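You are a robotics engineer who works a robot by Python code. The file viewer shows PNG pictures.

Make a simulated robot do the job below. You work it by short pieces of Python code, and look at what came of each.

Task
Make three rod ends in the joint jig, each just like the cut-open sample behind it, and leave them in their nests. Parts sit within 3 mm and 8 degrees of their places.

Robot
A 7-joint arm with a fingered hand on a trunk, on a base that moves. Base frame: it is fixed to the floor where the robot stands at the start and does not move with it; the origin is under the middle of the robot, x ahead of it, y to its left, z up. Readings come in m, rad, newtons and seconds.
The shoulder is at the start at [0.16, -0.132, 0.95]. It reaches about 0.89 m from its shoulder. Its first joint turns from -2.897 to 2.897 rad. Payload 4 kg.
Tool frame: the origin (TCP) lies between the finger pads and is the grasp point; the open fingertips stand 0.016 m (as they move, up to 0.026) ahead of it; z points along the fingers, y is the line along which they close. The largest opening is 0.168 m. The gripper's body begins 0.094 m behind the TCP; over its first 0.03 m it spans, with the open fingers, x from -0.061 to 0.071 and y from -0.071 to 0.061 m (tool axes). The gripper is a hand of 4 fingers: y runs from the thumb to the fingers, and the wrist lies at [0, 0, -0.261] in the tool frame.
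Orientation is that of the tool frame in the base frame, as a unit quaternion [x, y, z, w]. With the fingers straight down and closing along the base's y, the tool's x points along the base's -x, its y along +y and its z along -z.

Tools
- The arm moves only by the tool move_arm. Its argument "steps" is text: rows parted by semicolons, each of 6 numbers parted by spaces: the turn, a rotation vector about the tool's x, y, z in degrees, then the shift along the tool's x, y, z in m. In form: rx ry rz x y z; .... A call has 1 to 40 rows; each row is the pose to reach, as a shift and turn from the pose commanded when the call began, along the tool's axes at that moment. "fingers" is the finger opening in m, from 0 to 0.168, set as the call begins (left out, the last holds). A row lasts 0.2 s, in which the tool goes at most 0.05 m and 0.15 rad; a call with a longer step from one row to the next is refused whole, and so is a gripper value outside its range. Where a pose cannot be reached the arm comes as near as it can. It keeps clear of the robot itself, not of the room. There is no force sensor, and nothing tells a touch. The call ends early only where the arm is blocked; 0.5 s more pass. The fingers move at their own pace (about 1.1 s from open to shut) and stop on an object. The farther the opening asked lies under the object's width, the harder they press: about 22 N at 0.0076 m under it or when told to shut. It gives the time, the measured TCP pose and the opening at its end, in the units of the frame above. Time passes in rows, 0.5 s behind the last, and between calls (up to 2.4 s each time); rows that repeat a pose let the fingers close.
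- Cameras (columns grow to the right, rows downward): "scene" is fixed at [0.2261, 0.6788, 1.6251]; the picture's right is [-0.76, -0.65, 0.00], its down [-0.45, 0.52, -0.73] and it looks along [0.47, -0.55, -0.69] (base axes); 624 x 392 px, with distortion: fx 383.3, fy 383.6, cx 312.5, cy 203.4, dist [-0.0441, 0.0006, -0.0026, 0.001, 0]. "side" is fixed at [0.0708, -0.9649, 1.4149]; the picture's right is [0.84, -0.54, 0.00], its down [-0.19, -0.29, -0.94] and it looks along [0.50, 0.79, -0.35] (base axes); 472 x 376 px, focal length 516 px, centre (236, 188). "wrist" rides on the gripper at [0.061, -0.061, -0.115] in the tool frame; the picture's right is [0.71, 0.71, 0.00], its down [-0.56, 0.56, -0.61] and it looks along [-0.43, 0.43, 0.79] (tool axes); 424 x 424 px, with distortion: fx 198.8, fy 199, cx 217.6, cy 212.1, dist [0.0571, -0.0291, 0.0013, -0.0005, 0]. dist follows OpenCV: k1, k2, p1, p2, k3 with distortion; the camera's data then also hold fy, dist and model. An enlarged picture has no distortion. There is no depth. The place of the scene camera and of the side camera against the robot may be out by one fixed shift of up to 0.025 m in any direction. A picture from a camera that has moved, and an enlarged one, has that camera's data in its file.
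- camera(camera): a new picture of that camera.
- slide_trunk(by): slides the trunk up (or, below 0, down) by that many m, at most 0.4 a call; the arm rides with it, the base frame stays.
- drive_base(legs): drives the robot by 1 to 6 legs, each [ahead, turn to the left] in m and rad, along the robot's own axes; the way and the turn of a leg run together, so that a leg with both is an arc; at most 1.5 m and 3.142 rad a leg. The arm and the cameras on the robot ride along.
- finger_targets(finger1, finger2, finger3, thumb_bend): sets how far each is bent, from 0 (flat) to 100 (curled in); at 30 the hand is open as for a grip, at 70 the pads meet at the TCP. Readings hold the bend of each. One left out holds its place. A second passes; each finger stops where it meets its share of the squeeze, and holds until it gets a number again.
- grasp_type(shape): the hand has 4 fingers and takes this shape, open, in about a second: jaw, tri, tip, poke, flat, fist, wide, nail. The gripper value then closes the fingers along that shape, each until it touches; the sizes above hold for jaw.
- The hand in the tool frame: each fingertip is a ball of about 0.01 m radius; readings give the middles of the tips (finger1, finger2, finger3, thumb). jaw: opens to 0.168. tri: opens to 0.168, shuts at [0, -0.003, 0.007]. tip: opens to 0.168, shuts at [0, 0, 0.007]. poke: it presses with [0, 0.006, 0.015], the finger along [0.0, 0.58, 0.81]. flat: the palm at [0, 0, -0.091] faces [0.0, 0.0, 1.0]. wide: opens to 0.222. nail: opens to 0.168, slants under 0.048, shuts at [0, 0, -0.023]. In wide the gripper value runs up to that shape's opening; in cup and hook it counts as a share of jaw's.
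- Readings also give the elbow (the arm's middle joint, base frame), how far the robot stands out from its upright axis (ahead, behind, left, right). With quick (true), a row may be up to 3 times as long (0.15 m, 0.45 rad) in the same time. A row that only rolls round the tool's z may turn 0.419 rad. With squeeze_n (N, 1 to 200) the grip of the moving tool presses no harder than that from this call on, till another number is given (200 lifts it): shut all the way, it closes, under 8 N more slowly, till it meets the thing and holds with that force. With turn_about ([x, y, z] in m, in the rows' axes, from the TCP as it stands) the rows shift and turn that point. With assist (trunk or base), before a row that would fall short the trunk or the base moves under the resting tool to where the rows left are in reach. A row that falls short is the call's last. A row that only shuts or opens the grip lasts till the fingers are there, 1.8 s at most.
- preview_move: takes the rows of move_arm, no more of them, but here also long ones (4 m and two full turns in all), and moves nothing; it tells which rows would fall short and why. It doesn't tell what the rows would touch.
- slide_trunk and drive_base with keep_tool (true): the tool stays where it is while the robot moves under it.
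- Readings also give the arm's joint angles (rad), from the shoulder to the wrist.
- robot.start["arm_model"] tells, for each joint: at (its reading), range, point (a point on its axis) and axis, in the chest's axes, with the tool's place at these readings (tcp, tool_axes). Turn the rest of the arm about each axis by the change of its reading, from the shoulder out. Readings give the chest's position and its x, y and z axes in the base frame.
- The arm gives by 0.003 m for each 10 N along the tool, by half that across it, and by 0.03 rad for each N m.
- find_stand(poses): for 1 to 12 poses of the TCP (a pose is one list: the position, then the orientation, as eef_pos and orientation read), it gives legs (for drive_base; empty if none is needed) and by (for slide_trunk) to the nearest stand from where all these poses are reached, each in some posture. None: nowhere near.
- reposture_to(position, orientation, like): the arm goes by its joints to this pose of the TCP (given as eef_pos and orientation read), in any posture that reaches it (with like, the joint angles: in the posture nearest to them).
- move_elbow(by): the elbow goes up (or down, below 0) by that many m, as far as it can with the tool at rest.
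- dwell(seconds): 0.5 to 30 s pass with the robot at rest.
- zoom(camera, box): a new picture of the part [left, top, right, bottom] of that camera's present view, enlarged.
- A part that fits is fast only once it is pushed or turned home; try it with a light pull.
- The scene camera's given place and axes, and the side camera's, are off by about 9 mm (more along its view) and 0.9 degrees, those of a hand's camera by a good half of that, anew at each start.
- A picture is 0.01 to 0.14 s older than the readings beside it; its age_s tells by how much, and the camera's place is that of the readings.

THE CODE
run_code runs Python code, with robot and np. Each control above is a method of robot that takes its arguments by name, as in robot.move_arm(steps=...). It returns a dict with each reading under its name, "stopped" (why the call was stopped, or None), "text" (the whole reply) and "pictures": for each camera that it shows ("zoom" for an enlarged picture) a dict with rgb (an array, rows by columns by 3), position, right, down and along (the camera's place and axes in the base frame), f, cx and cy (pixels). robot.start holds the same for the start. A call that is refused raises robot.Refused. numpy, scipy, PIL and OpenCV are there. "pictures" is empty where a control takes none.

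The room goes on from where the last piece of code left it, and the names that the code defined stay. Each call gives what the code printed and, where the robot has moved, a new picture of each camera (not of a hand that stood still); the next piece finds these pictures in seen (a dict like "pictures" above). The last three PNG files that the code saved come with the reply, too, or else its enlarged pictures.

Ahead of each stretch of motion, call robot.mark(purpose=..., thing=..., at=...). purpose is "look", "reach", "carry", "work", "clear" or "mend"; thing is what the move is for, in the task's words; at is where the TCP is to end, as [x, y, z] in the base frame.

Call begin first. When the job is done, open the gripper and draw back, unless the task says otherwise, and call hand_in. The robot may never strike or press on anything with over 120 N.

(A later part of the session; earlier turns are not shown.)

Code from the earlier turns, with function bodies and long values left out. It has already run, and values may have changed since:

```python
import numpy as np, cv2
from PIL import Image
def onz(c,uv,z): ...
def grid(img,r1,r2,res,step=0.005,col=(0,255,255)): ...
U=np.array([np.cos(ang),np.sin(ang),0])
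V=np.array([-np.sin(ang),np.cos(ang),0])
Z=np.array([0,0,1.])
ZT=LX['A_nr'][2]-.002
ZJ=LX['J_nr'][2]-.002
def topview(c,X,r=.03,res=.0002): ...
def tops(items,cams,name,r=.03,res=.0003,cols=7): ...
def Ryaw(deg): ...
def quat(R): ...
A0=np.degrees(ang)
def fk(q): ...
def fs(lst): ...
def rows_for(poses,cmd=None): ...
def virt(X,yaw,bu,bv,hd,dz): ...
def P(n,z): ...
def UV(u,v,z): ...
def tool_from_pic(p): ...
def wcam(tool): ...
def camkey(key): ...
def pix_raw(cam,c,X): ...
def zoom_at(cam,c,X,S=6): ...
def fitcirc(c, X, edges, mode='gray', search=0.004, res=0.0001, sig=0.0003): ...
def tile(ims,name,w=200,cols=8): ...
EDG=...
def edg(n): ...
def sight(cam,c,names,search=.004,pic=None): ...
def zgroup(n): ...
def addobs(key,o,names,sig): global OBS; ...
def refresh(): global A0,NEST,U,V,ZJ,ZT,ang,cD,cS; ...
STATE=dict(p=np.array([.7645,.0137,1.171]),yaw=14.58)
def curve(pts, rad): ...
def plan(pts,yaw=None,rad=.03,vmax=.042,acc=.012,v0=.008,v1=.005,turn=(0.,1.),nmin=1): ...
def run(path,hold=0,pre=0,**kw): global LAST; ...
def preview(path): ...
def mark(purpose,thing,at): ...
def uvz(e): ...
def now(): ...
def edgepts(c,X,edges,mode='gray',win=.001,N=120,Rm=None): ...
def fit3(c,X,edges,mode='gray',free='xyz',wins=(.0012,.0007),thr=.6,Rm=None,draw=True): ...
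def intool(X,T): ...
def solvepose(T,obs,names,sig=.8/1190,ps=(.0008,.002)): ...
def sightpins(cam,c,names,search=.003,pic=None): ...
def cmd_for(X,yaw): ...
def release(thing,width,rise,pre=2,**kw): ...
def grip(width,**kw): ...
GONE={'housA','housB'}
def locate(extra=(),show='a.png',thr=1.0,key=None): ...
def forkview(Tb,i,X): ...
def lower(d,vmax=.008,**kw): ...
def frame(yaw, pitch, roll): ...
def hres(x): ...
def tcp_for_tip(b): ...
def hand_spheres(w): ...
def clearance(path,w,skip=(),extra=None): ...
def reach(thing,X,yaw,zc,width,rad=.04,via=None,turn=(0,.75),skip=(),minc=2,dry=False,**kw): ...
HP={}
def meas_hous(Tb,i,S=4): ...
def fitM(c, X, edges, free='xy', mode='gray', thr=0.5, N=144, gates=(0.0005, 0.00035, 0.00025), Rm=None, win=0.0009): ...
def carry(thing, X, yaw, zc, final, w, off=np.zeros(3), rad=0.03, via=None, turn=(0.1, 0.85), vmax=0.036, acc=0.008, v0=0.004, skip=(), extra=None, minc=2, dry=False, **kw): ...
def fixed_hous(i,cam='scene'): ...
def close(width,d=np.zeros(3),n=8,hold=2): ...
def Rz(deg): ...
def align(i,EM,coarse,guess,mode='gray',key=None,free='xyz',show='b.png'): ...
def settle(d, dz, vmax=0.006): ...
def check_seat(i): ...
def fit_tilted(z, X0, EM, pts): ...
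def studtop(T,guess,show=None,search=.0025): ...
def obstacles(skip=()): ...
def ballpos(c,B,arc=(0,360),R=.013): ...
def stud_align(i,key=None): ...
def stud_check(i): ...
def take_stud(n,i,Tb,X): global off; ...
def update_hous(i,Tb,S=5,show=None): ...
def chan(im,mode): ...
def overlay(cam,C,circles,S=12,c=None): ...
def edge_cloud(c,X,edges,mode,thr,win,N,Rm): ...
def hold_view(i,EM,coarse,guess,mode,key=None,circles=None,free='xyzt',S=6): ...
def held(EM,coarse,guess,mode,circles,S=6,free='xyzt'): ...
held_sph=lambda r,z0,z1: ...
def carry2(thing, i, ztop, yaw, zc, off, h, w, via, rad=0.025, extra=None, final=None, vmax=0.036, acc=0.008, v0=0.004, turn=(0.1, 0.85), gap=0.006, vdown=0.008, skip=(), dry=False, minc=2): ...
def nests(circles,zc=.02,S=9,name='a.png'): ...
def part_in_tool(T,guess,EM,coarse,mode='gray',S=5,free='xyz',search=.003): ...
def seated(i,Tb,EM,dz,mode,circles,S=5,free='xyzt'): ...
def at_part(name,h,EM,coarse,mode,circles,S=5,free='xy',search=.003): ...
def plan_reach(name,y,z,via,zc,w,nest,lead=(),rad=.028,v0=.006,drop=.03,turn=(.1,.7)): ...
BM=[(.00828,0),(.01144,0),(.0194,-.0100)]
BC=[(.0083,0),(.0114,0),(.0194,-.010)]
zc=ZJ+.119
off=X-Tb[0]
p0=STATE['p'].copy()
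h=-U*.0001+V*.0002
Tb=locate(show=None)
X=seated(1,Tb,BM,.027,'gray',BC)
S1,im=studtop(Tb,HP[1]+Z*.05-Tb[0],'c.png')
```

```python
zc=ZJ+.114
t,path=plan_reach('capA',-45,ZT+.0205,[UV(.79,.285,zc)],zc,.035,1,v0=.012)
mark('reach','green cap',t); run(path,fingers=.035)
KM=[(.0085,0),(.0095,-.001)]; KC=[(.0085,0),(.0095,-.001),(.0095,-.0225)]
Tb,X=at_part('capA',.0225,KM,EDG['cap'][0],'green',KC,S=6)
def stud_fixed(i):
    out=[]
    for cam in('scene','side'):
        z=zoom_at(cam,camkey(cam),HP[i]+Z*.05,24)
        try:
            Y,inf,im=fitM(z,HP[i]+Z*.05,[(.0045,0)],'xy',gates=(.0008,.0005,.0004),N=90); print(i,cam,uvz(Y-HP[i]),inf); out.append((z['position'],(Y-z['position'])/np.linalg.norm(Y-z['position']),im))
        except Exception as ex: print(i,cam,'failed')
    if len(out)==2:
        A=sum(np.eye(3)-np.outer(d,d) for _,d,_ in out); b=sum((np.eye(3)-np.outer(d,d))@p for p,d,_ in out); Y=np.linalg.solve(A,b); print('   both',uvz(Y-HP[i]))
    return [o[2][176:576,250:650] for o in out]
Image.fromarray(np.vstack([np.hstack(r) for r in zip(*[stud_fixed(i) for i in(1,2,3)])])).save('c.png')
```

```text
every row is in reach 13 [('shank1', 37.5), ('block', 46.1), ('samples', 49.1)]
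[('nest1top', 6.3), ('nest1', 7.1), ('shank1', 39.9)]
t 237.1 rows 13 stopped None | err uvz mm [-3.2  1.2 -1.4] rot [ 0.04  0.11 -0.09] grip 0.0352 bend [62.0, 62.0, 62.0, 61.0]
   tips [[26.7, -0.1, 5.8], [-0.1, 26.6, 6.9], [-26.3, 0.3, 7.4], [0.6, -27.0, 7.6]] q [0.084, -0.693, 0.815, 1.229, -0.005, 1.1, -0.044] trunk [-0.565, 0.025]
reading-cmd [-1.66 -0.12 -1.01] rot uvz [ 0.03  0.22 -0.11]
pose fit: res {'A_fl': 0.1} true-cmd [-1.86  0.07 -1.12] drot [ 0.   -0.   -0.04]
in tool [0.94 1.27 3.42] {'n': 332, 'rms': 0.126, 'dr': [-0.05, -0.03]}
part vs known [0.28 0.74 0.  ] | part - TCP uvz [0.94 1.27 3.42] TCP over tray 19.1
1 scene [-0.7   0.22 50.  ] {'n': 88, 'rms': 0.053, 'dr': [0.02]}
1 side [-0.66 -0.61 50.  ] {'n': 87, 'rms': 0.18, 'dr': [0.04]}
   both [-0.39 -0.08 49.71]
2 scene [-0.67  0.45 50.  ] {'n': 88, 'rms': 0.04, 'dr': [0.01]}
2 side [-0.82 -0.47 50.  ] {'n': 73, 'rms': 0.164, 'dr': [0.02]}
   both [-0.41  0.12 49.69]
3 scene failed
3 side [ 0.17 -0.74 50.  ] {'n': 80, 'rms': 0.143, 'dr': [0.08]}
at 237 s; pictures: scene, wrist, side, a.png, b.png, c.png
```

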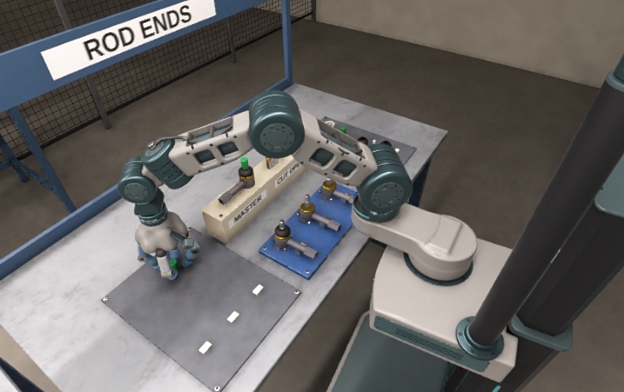

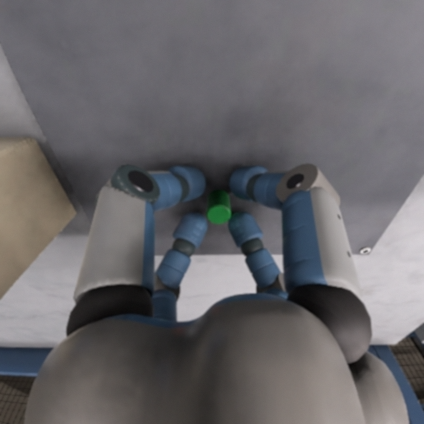

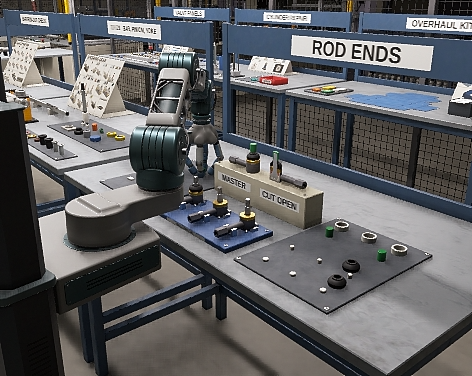

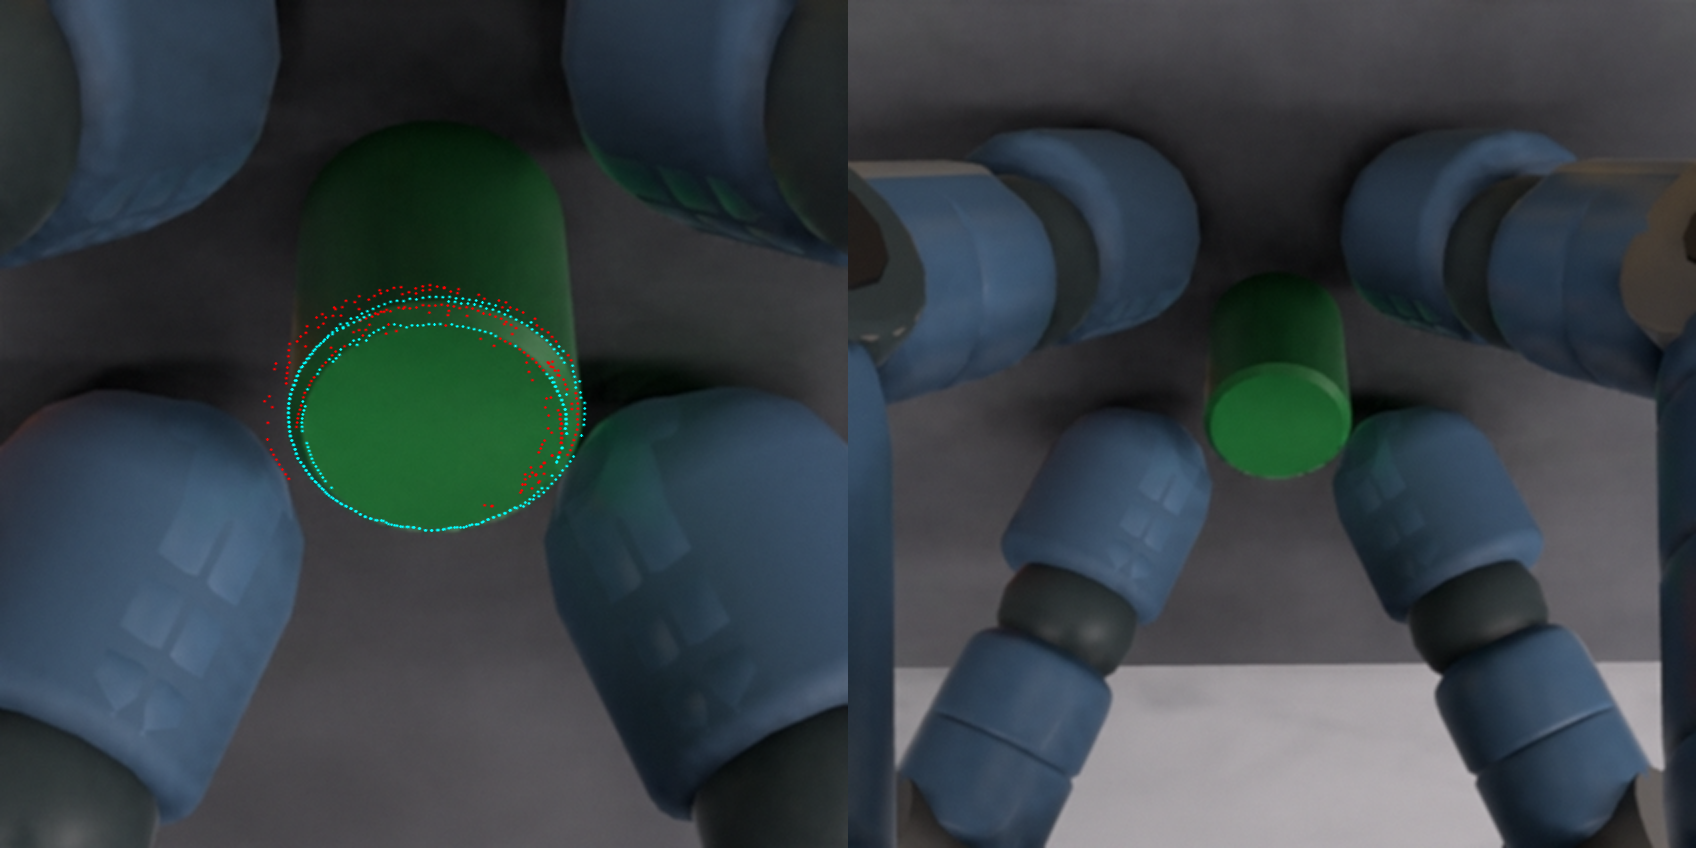

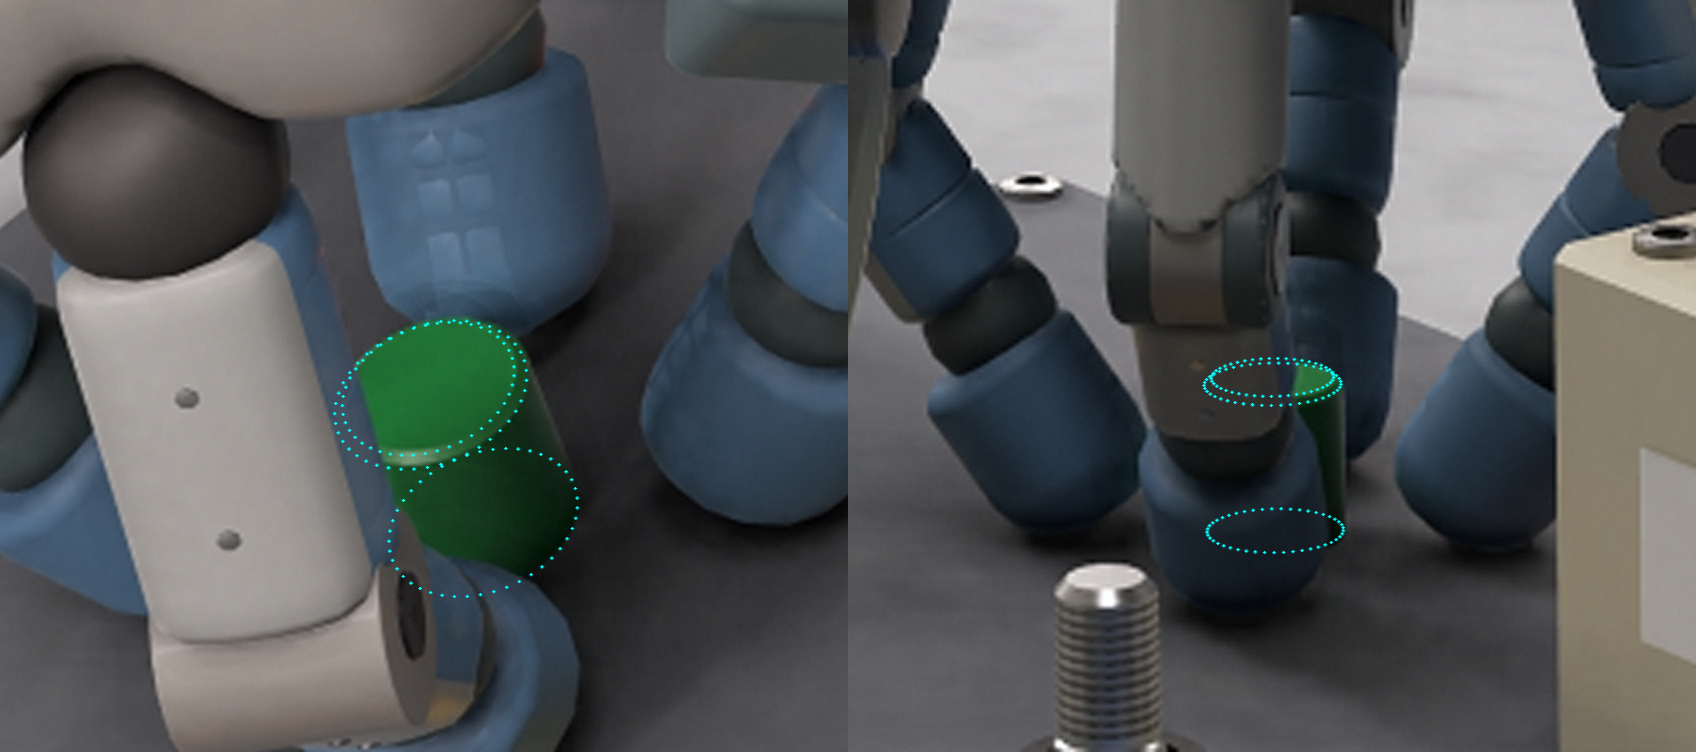

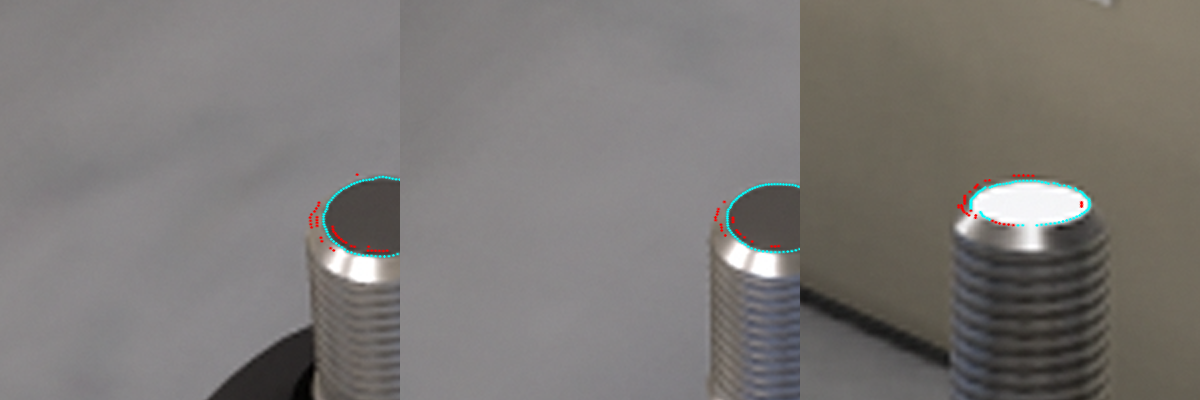

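```python
print(A0,U)
z=zoom_at('wrist',wcam(Tb),X-Z*.008,6)
aU=np.degrees(np.arctan2(U[1],U[0]))
for EMx in ([(.0085,0),(.0095,-.001),(.0095,-.0225,(aU+105,aU+255))],[(.00835,0),(.00945,-.0011),(.00945,-.0225,(aU+105,aU+255))],[(.0083,0),(.0094,-.0012),(.0094,-.0225,(aU+105,aU+255))],[(.0084,0),(.0094,-.001),(.0094,-.022,(aU+105,aU+255))],[(.0084,0),(.0094,-.001),(.0094,-.023,(aU+105,aU+255))]):
    for fr in('xy','xyzt'):
        Y,inf,im=fitM(z,X,EMx,fr,'green',thr=.6,gates=(.0005,.00035,.00025)); print([e[:2] for e in EMx],fr,uvz(Y-P('capA',ZT+.0225)),inf)
Y,inf,im=fitM(z,X,[(.00835,0),(.00945,-.0011),(.00945,-.0225,(aU+105,aU+255))],'xy','green',thr=.6,gates=(.0005,.00035,.00025))
Image.fromarray((np.clip((im/255.)**.7*1.2,0,1)*255).astype(np.uint8)).save('a.png')
```

```text
7.281675265886381 [0.9919 0.1267 0.    ]
[(0.0085, 0), (0.0095, -0.001), (0.0095, -0.0225)] xy [0.58 0.71 0.  ] {'n': 444, 'rms': 0.122, 'dr': [-0.09, -0.06, -0.02]}
[(0.0085, 0), (0.0095, -0.001), (0.0095, -0.0225)] xyzt [ 1.63  0.74 -1.49] {'n': 487, 'rms': 0.096, 'dr': [-0.03, 0.01, 0.0], 'tilt uv deg': [0.4, 0.1]}
[(0.00835, 0), (0.00945, -0.0011), (0.00945, -0.0225)] xy [0.5  0.72 0.  ] {'n': 466, 'rms': 0.092, 'dr': [0.01, -0.05, -0.04]}
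[(0.00835, 0), (0.00945, -0.0011), (0.00945, -0.0225)] xyzt [ 0.75  0.73 -0.41] {'n': 470, 'rms': 0.088, 'dr': [0.01, -0.01, 0.0], 'tilt uv deg': [-0.1, 0.1]}
[(0.0083, 0), (0.0094, -0.0012), (0.0094, -0.0225)] xy [0.48 0.7  0.  ] {'n': 476, 'rms': 0.09, 'dr': [0.03, 0.01, 0.01]}
[(0.0083, 0), (0.0094, -0.0012), (0.0094, -0.0225)] xyzt [0.11 0.72 0.4 ] {'n': 495, 'rms': 0.094, 'dr': [-0.01, 0.01, 0.0], 'tilt uv deg': [-0.4, 0.1]}
[(0.0084, 0), (0.0094, -0.001), (0.0094, -0.022)] xy [0.23 0.66 0.  ] {'n': 495, 'rms': 0.113, 'dr': [-0.06, 0.02, 0.04]}
[(0.0084, 0), (0.0094, -0.001), (0.0094, -0.022)] xyzt [0.29 0.76 0.18] {'n': 475, 'rms': 0.087, 'dr': [-0.04, 0.01, -0.0], 'tilt uv deg': [0.7, 0.2]}
[(0.0084, 0), (0.0094, -0.001), (0.0094, -0.023)] xy [0.45 0.73 0.  ] {'n': 408, 'rms': 0.123, 'dr': [-0.04, -0.03, -0.16]}
[(0.0084, 0), (0.0094, -0.001), (0.0094, -0.023)] xyzt [ 1.08  0.67 -0.91] {'n': 472, 'rms': 0.09, 'dr': [-0.03, 0.01, 0.01], 'tilt uv deg': [-0.8, -0.2]}
at 237 s; pictures: a.png
```

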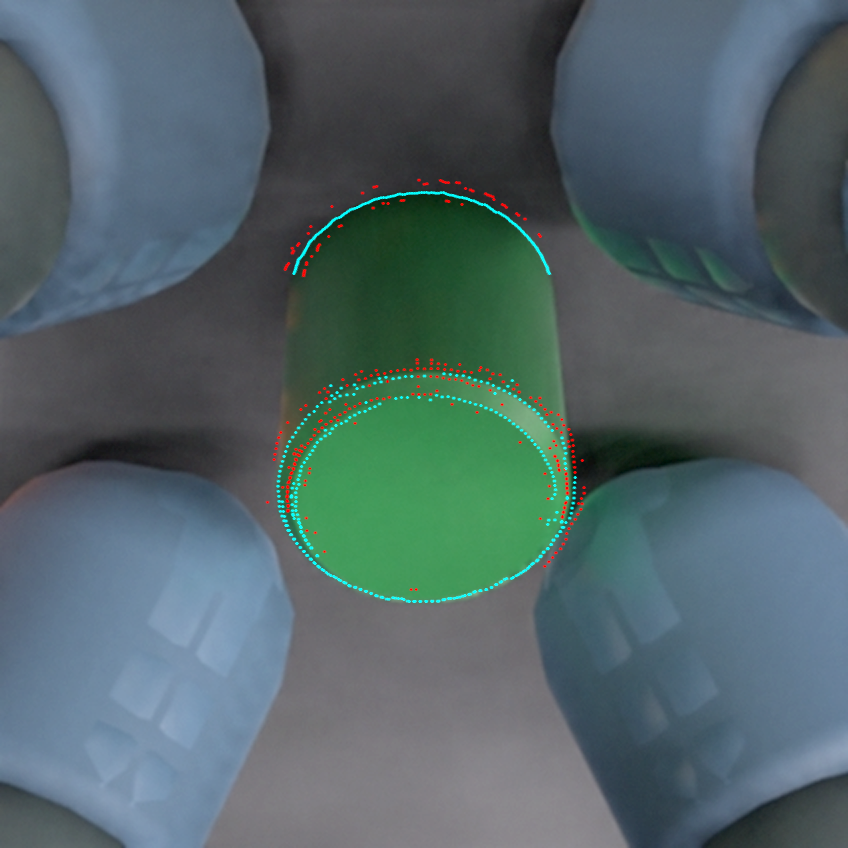

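```python
KM=[(.00833,0),(.00942,-.0011),(.00942,-.0225,(aU+105,aU+255))]; KC=[(.0083,0),(.0094,-.0011),(.0094,-.0225)]
close(.009,U*.0010+V*.0011,n=4,hold=4)
T=now(); X_,im=part_in_tool(T,np.array([0,0,.0032]),KM,EDG['cap'][0],'green',S=6,free='xyzt',search=.002)
GONE.add('capA')
mark('carry','green cap to the left rod end',HP[1]+Z*.050)
run(plan([STATE['p']+Z*.014],vmax=.008,acc=.004,v0=.003,v1=.006))
Tb,X=held(KM,EDG['cap'][0],X_-T[0],'green',KC)
```

```text
t 238.2 rows 5 stopped None | err uvz mm [-1.7  0.2 -0.7] rot [ 0.07  0.22 -0.09] grip 0.0168 bend [67.0, 67.0, 67.0, 66.0]
   tips [[16.0, -0.2, 5.3], [0.7, 16.8, 6.5], [-17.1, -0.5, 6.6], [0.0, -16.4, 6.1]] q [0.08, -0.686, 0.82, 1.22, -0.005, 1.103, -0.045] trunk [-0.565, 0.025]
reading-cmd [-1.57  0.3  -1.96] rot uvz [-0.09  0.18 -0.07]
in tool [-0.01  0.45  4.73] {'n': 382, 'rms': 0.095, 'dr': [-0.04, 0.01, 0.0], 'tilt uv deg': [0.4, -1.0]}
t 239.1 rows 3 stopped None | err uvz mm [-3.3  0.9 -0.8] rot [ 0.07  0.22 -0.09] grip 0.0168 bend [67.0, 67.0, 67.0, 66.0]
   tips [[16.0, -0.2, 5.3], [0.7, 16.8, 6.5], [-17.1, -0.5, 6.6], [0.0, -16.4, 6.1]] q [0.072, -0.675, 0.799, 1.204, -0.007, 1.14, -0.045] trunk [-0.565, 0.025]
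reading-cmd [-1.06  1.06  1.44] rot uvz [ 0.14  0.05 -0.05]
pose fit: res {'A_fl': 0.2} true-cmd [-2.02 -0.01 -0.38] drot [-0.05  0.01 -0.03]
in tool [0.22 0.32 4.37] {'n': 407, 'rms': 0.108, 'dr': [-0.03, 0.01, -0.0], 'tilt uv deg': [-0.2, -1.2]}
part over tray 38.2
at 239 s; pictures: scene, wrist, side, a.png, b.png
```

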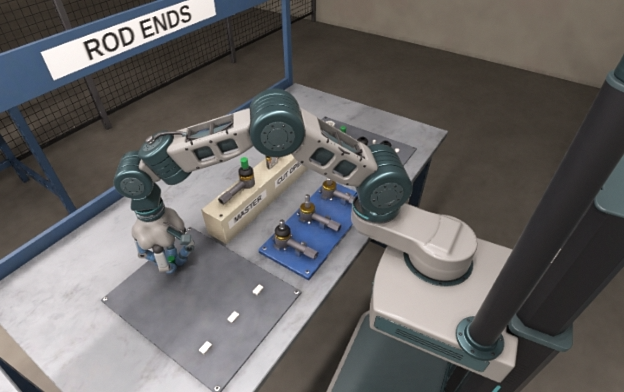

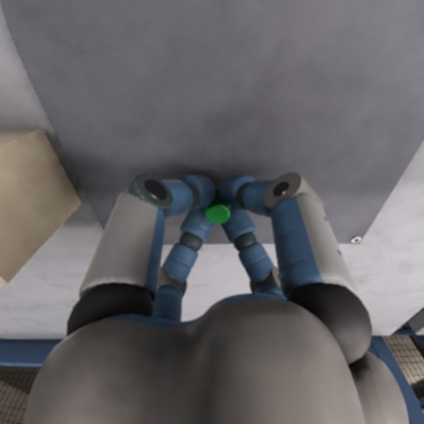

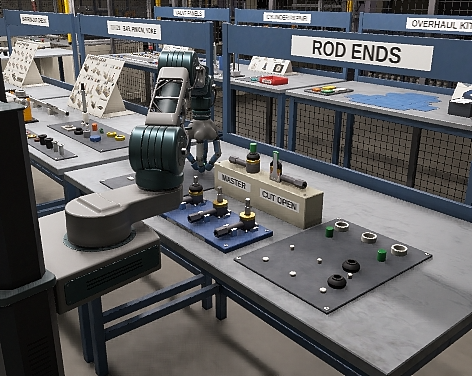

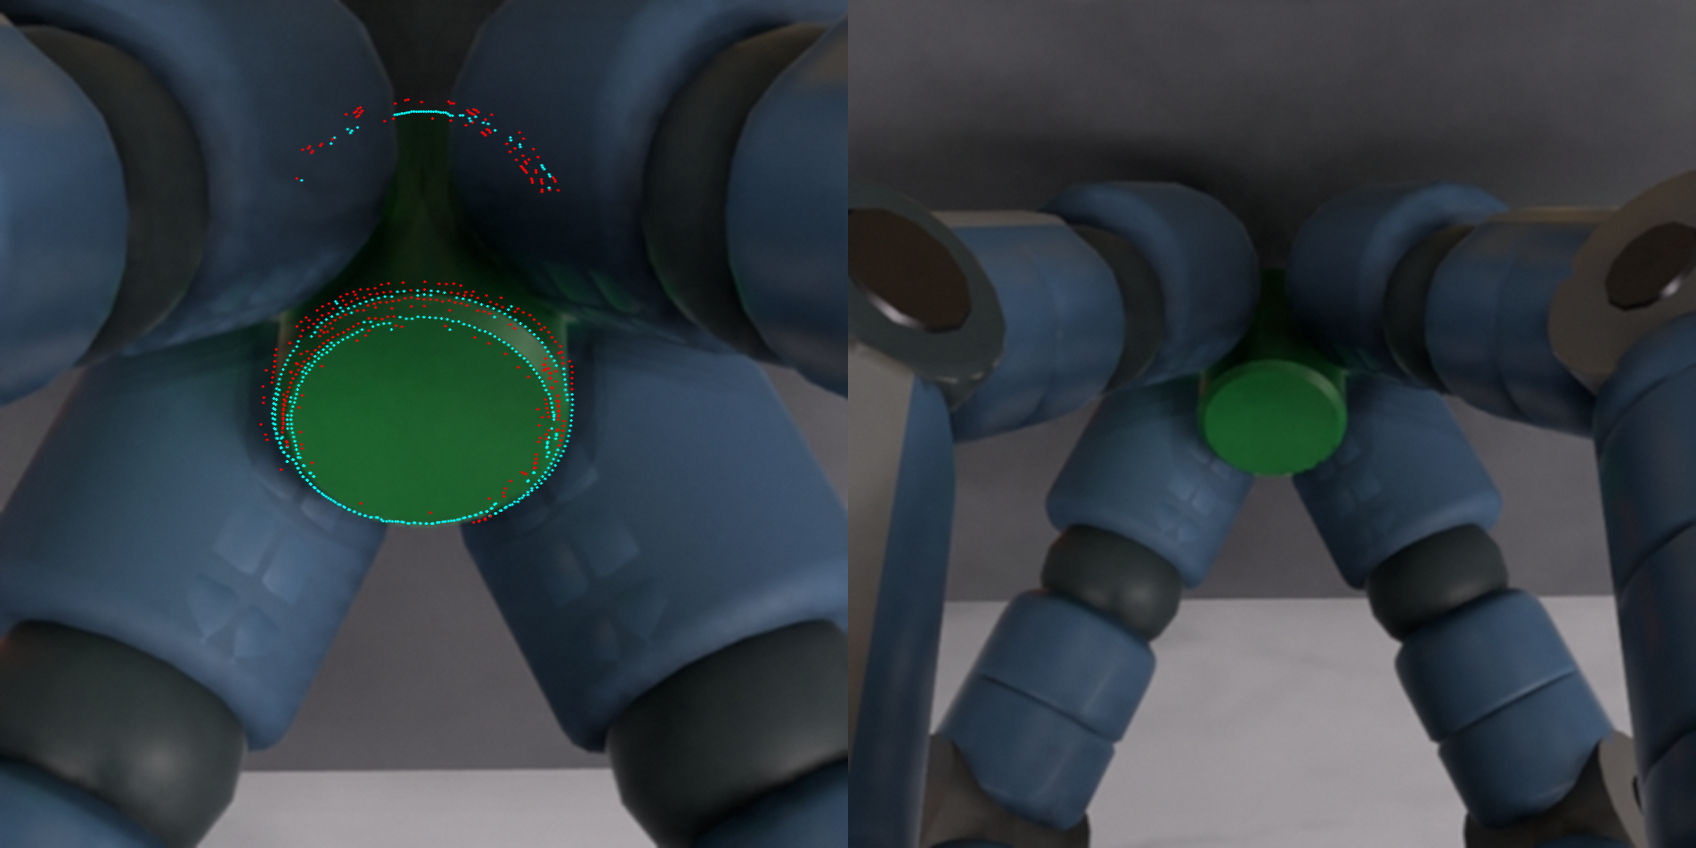

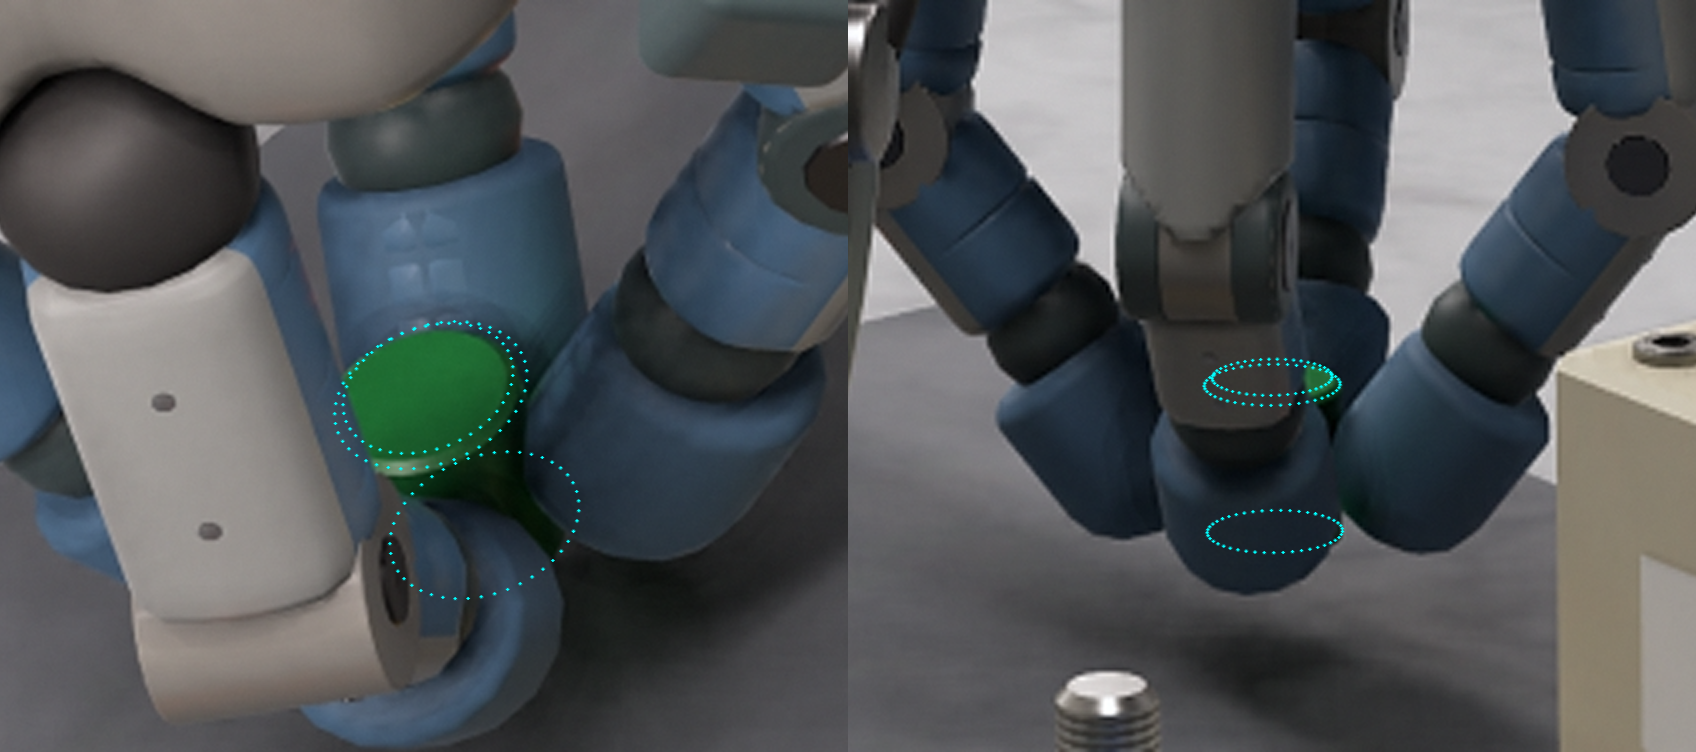

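```python
ST={1:-U*.00042,2:-U*.00041+V*.00012,3:U*.0005-V*.0001}
off=U*.00055+V*.00033+Z*.0039; zc=ZJ+.120
carry2('green cap to the left rod end',1,.0760,A0-45,zc,off-ST[1],.0225,.017,[UV(.79,.285,zc)],rad=.04,extra=held_sph(.0065,.010,.016),final=HP[1]+Z*.050,vmax=.036,acc=.007,gap=.0035)
def cap_view(i,guess,free='xyzt'):
    Tb=locate(show=None); X,im=part_in_tool(Tb,guess,KM,EDG['cap'][0],'green',S=6,free=free,search=.0015)
    Xf,_=part_in_tool(Tb,guess,KM,EDG['cap'][0],'green',S=6,free='xyt',search=.0015)
    print('cap vs stud axis: free z',uvz(X-HP[i]-ST[i]),' z as guessed',uvz(Xf-HP[i]-ST[i]))
    z=zoom_at('wrist',wcam(Tb),Xf-Z*.02,3.5); im2=cv2.resize(z['rgb'],None,fx=2,fy=2,interpolation=cv2.INTER_CUBIC)
    Image.fromarray(np.hstack([im,(np.clip((im2/255.)**.7*1.15,0,1)*255).astype(np.uint8)])).save('a.png')
    Image.fromarray(np.hstack([overlay('scene',Xf-Z*.01,[(a,b+.01) for a,b in KC],14)[:752,200:1048],overlay('side',Xf-Z*.01,[(a,b+.01) for a,b in KC],14)[:,48:896]])).save('b.png')
    return Tb,Xf
Tb,X=cap_view(1,off)
```

```text
clearance [('nest1top', 2.8), ('nest1', 25.8), ('block', 56.6)] 15 0 every row is in reach
t 242.6 rows 15 stopped None | err uvz mm [-1.6  0.8  1.6] rot [ 0.07  0.22 -0.09] grip 0.0164 bend [67.0, 67.0, 67.0, 66.0]
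   tips [[17.1, 0.3, 6.7], [-0.5, 17.2, 6.7], [-17.1, -0.5, 6.6], [0.0, -16.4, 6.1]] q [0.567, -1.213, -0.066, 2.183, -0.005, 1.026, -0.005] trunk [-0.565, 0.025]
reading-cmd [-1.6   0.15  2.02] rot uvz [ 0.08  0.12 -0.04]
pose fit: res {'A_fl': 0.3, 'A_nr': 0.2, 'J_nl': 0.4, 'p1a': 0.4, 'p1b': 1.0, 'p2a': 0.7, 'p3a': 0.2} true-cmd [-1.14  0.78  0.69] drot [-0.04  0.01 -0.06]
in tool [-0.6   0.92  5.36] {'n': 476, 'rms': 0.112, 'dr': [-0.0, 0.02, -0.03], 'tilt uv deg': [-0.3, 0.1]}
in tool [0.44 1.04 3.9 ] {'n': 438, 'rms': 0.118, 'dr': [0.0, 0.02, 0.03], 'tilt uv deg': [0.0, -1.0]}
cap vs stud axis: free z [-1.29  0.87 77.85]  z as guessed [-0.25  0.99 76.39]
at 243 s; pictures: scene, wrist, side, a.png, b.png
```

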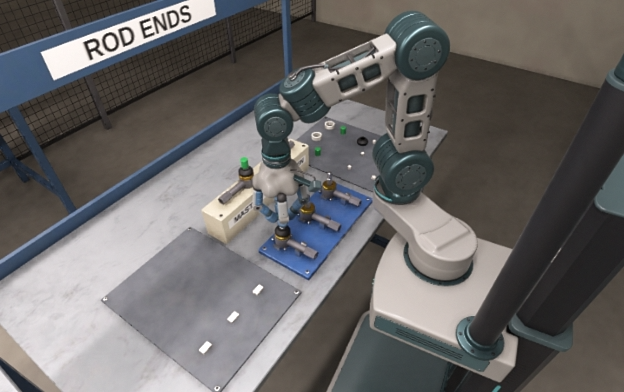

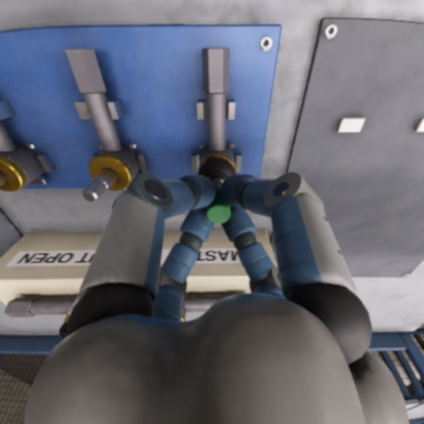

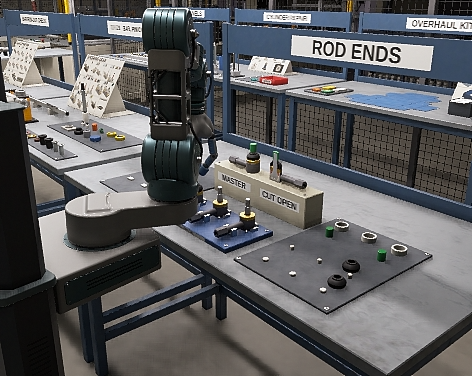

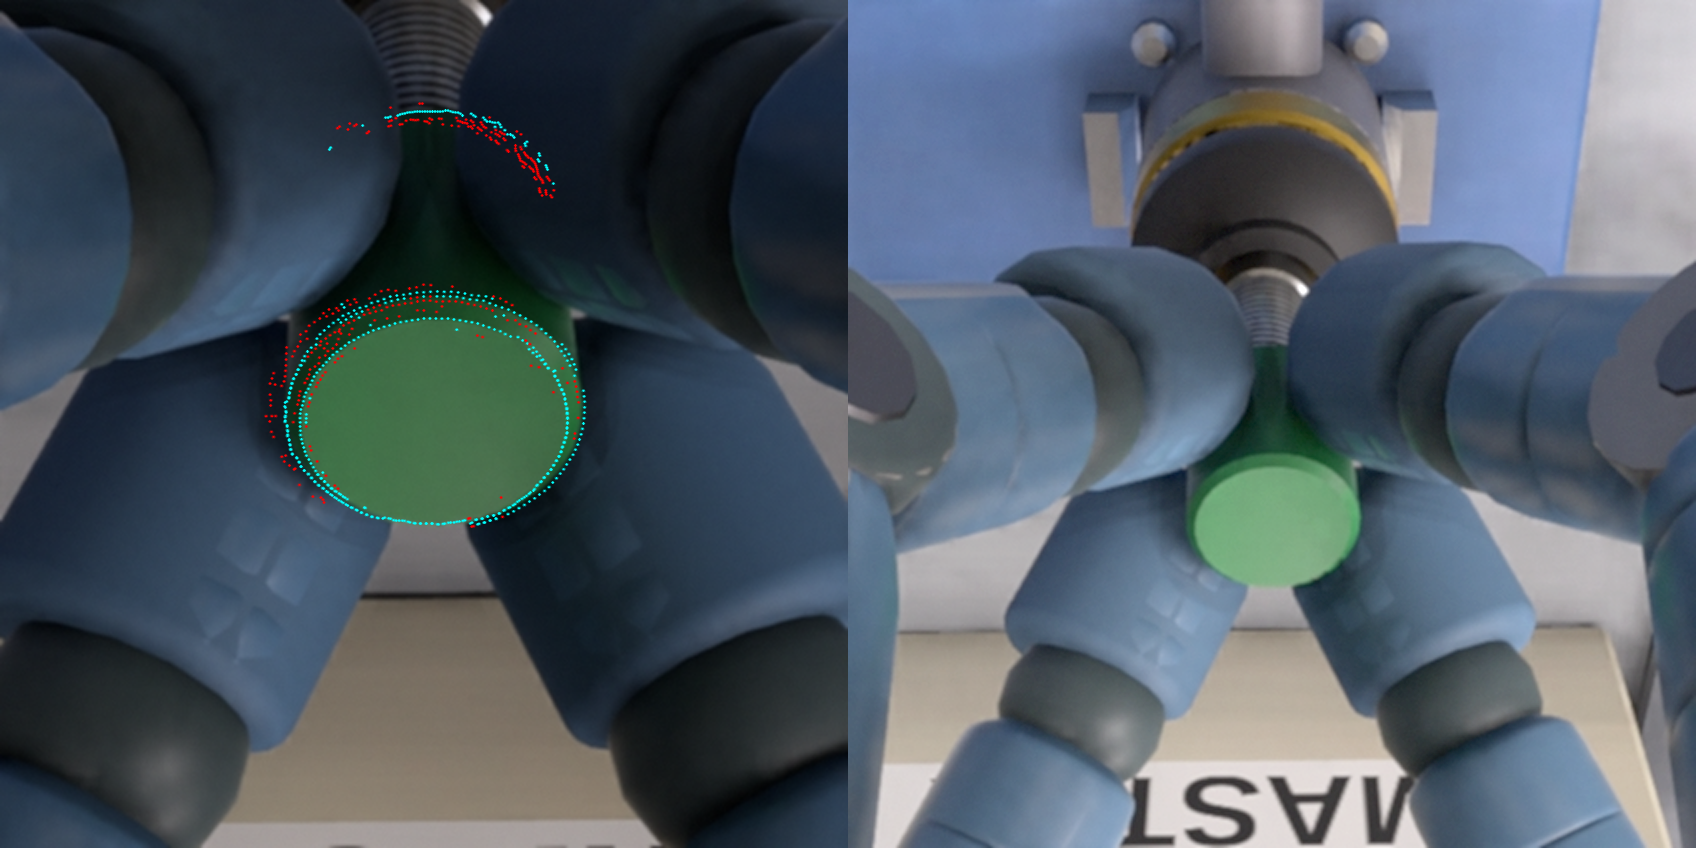

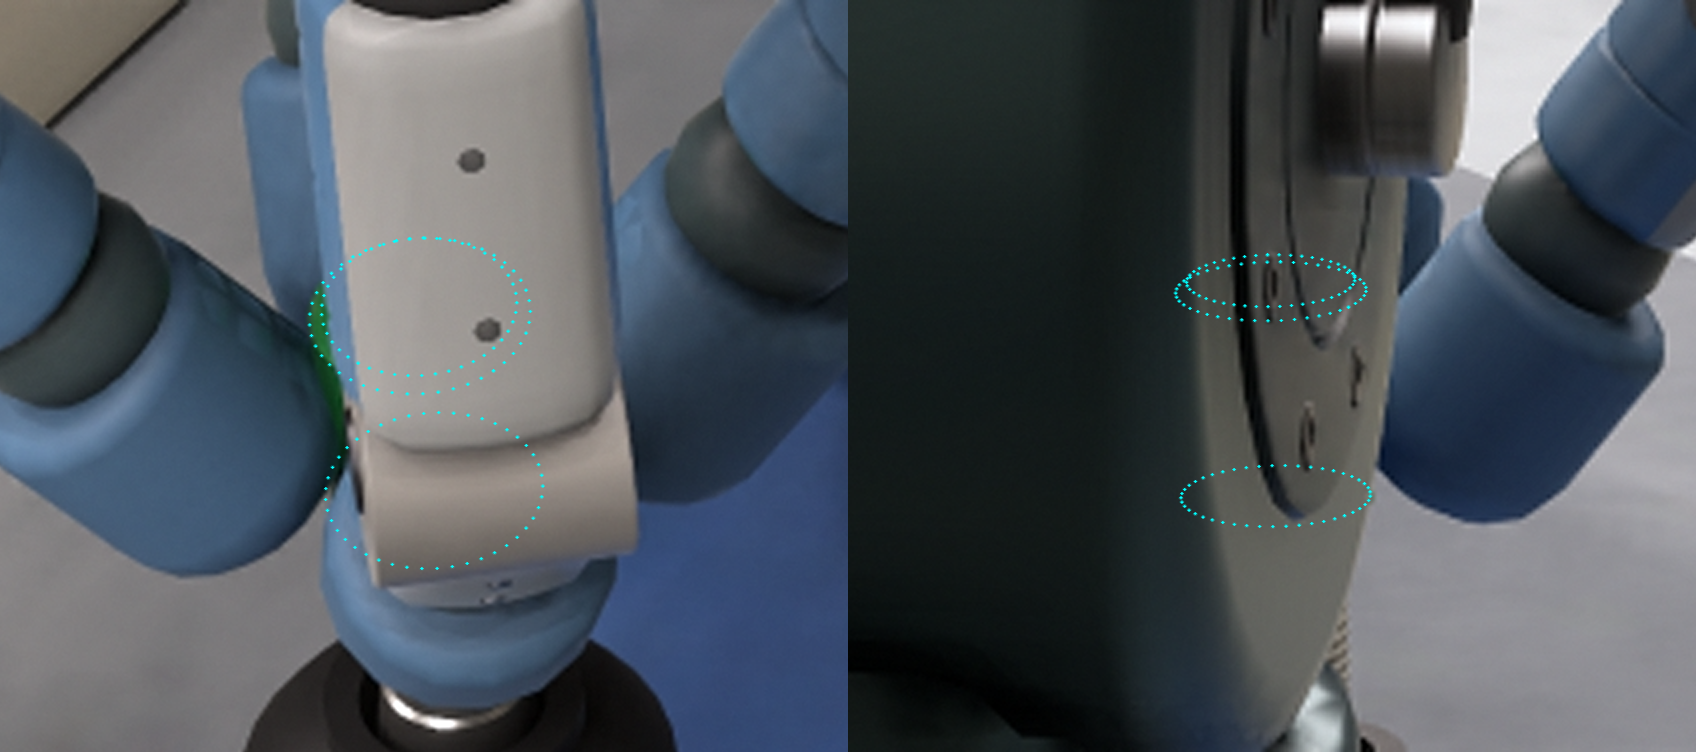

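```python
off=X-Tb[0]
p0=STATE['p'].copy(); h=U*.0002-V*.0007
run([(p0+h-Z*d*1e-3,STATE['yaw']) for d in(1.5,3.8,6.2,9,12.5,16,19.5,22,23.3)])
Tb,X=cap_view(1,off)
```

```text
t 244.8 rows 9 stopped None | err uvz mm [-2.3  1.2  0.2] rot [ 0.07  0.22 -0.09] grip 0.0171 bend [67.0, 67.0, 67.0, 66.0]
   tips [[17.1, 0.3, 6.7], [-0.2, 17.2, 5.9], [-16.0, 0.4, 6.2], [0.0, -16.4, 6.1]] q [0.569, -1.213, -0.028, 2.234, -0.005, 0.937, -0.007] trunk [-0.565, 0.025]
reading-cmd [-1.78  0.32  0.78] rot uvz [ 0.04  0.09 -0.08]
pose fit: res {'A_fl': 0.1, 'A_nr': 0.3, 'J_nl': 0.3, 'p1a': 0.8, 'p1b': 1.3, 'p2a': 0.6, 'p3a': 0.1} true-cmd [-1.77  0.18  0.67] drot [ 0.04  0.01 -0.08]
in tool [-1.43  0.5   6.54] {'n': 468, 'rms': 0.113, 'dr': [-0.02, 0.03, -0.02], 'tilt uv deg': [-1.0, -2.5]}
in tool [0.56 0.65 3.9 ] {'n': 416, 'rms': 0.115, 'dr': [0.0, 0.02, -0.0], 'tilt uv deg': [-1.9, -4.2]}
cap vs stud axis: free z [-2.55 -0.85 55.72]  z as guessed [-0.56 -0.69 53.07]
at 245 s; pictures: scene, wrist, side, a.png, b.png
```

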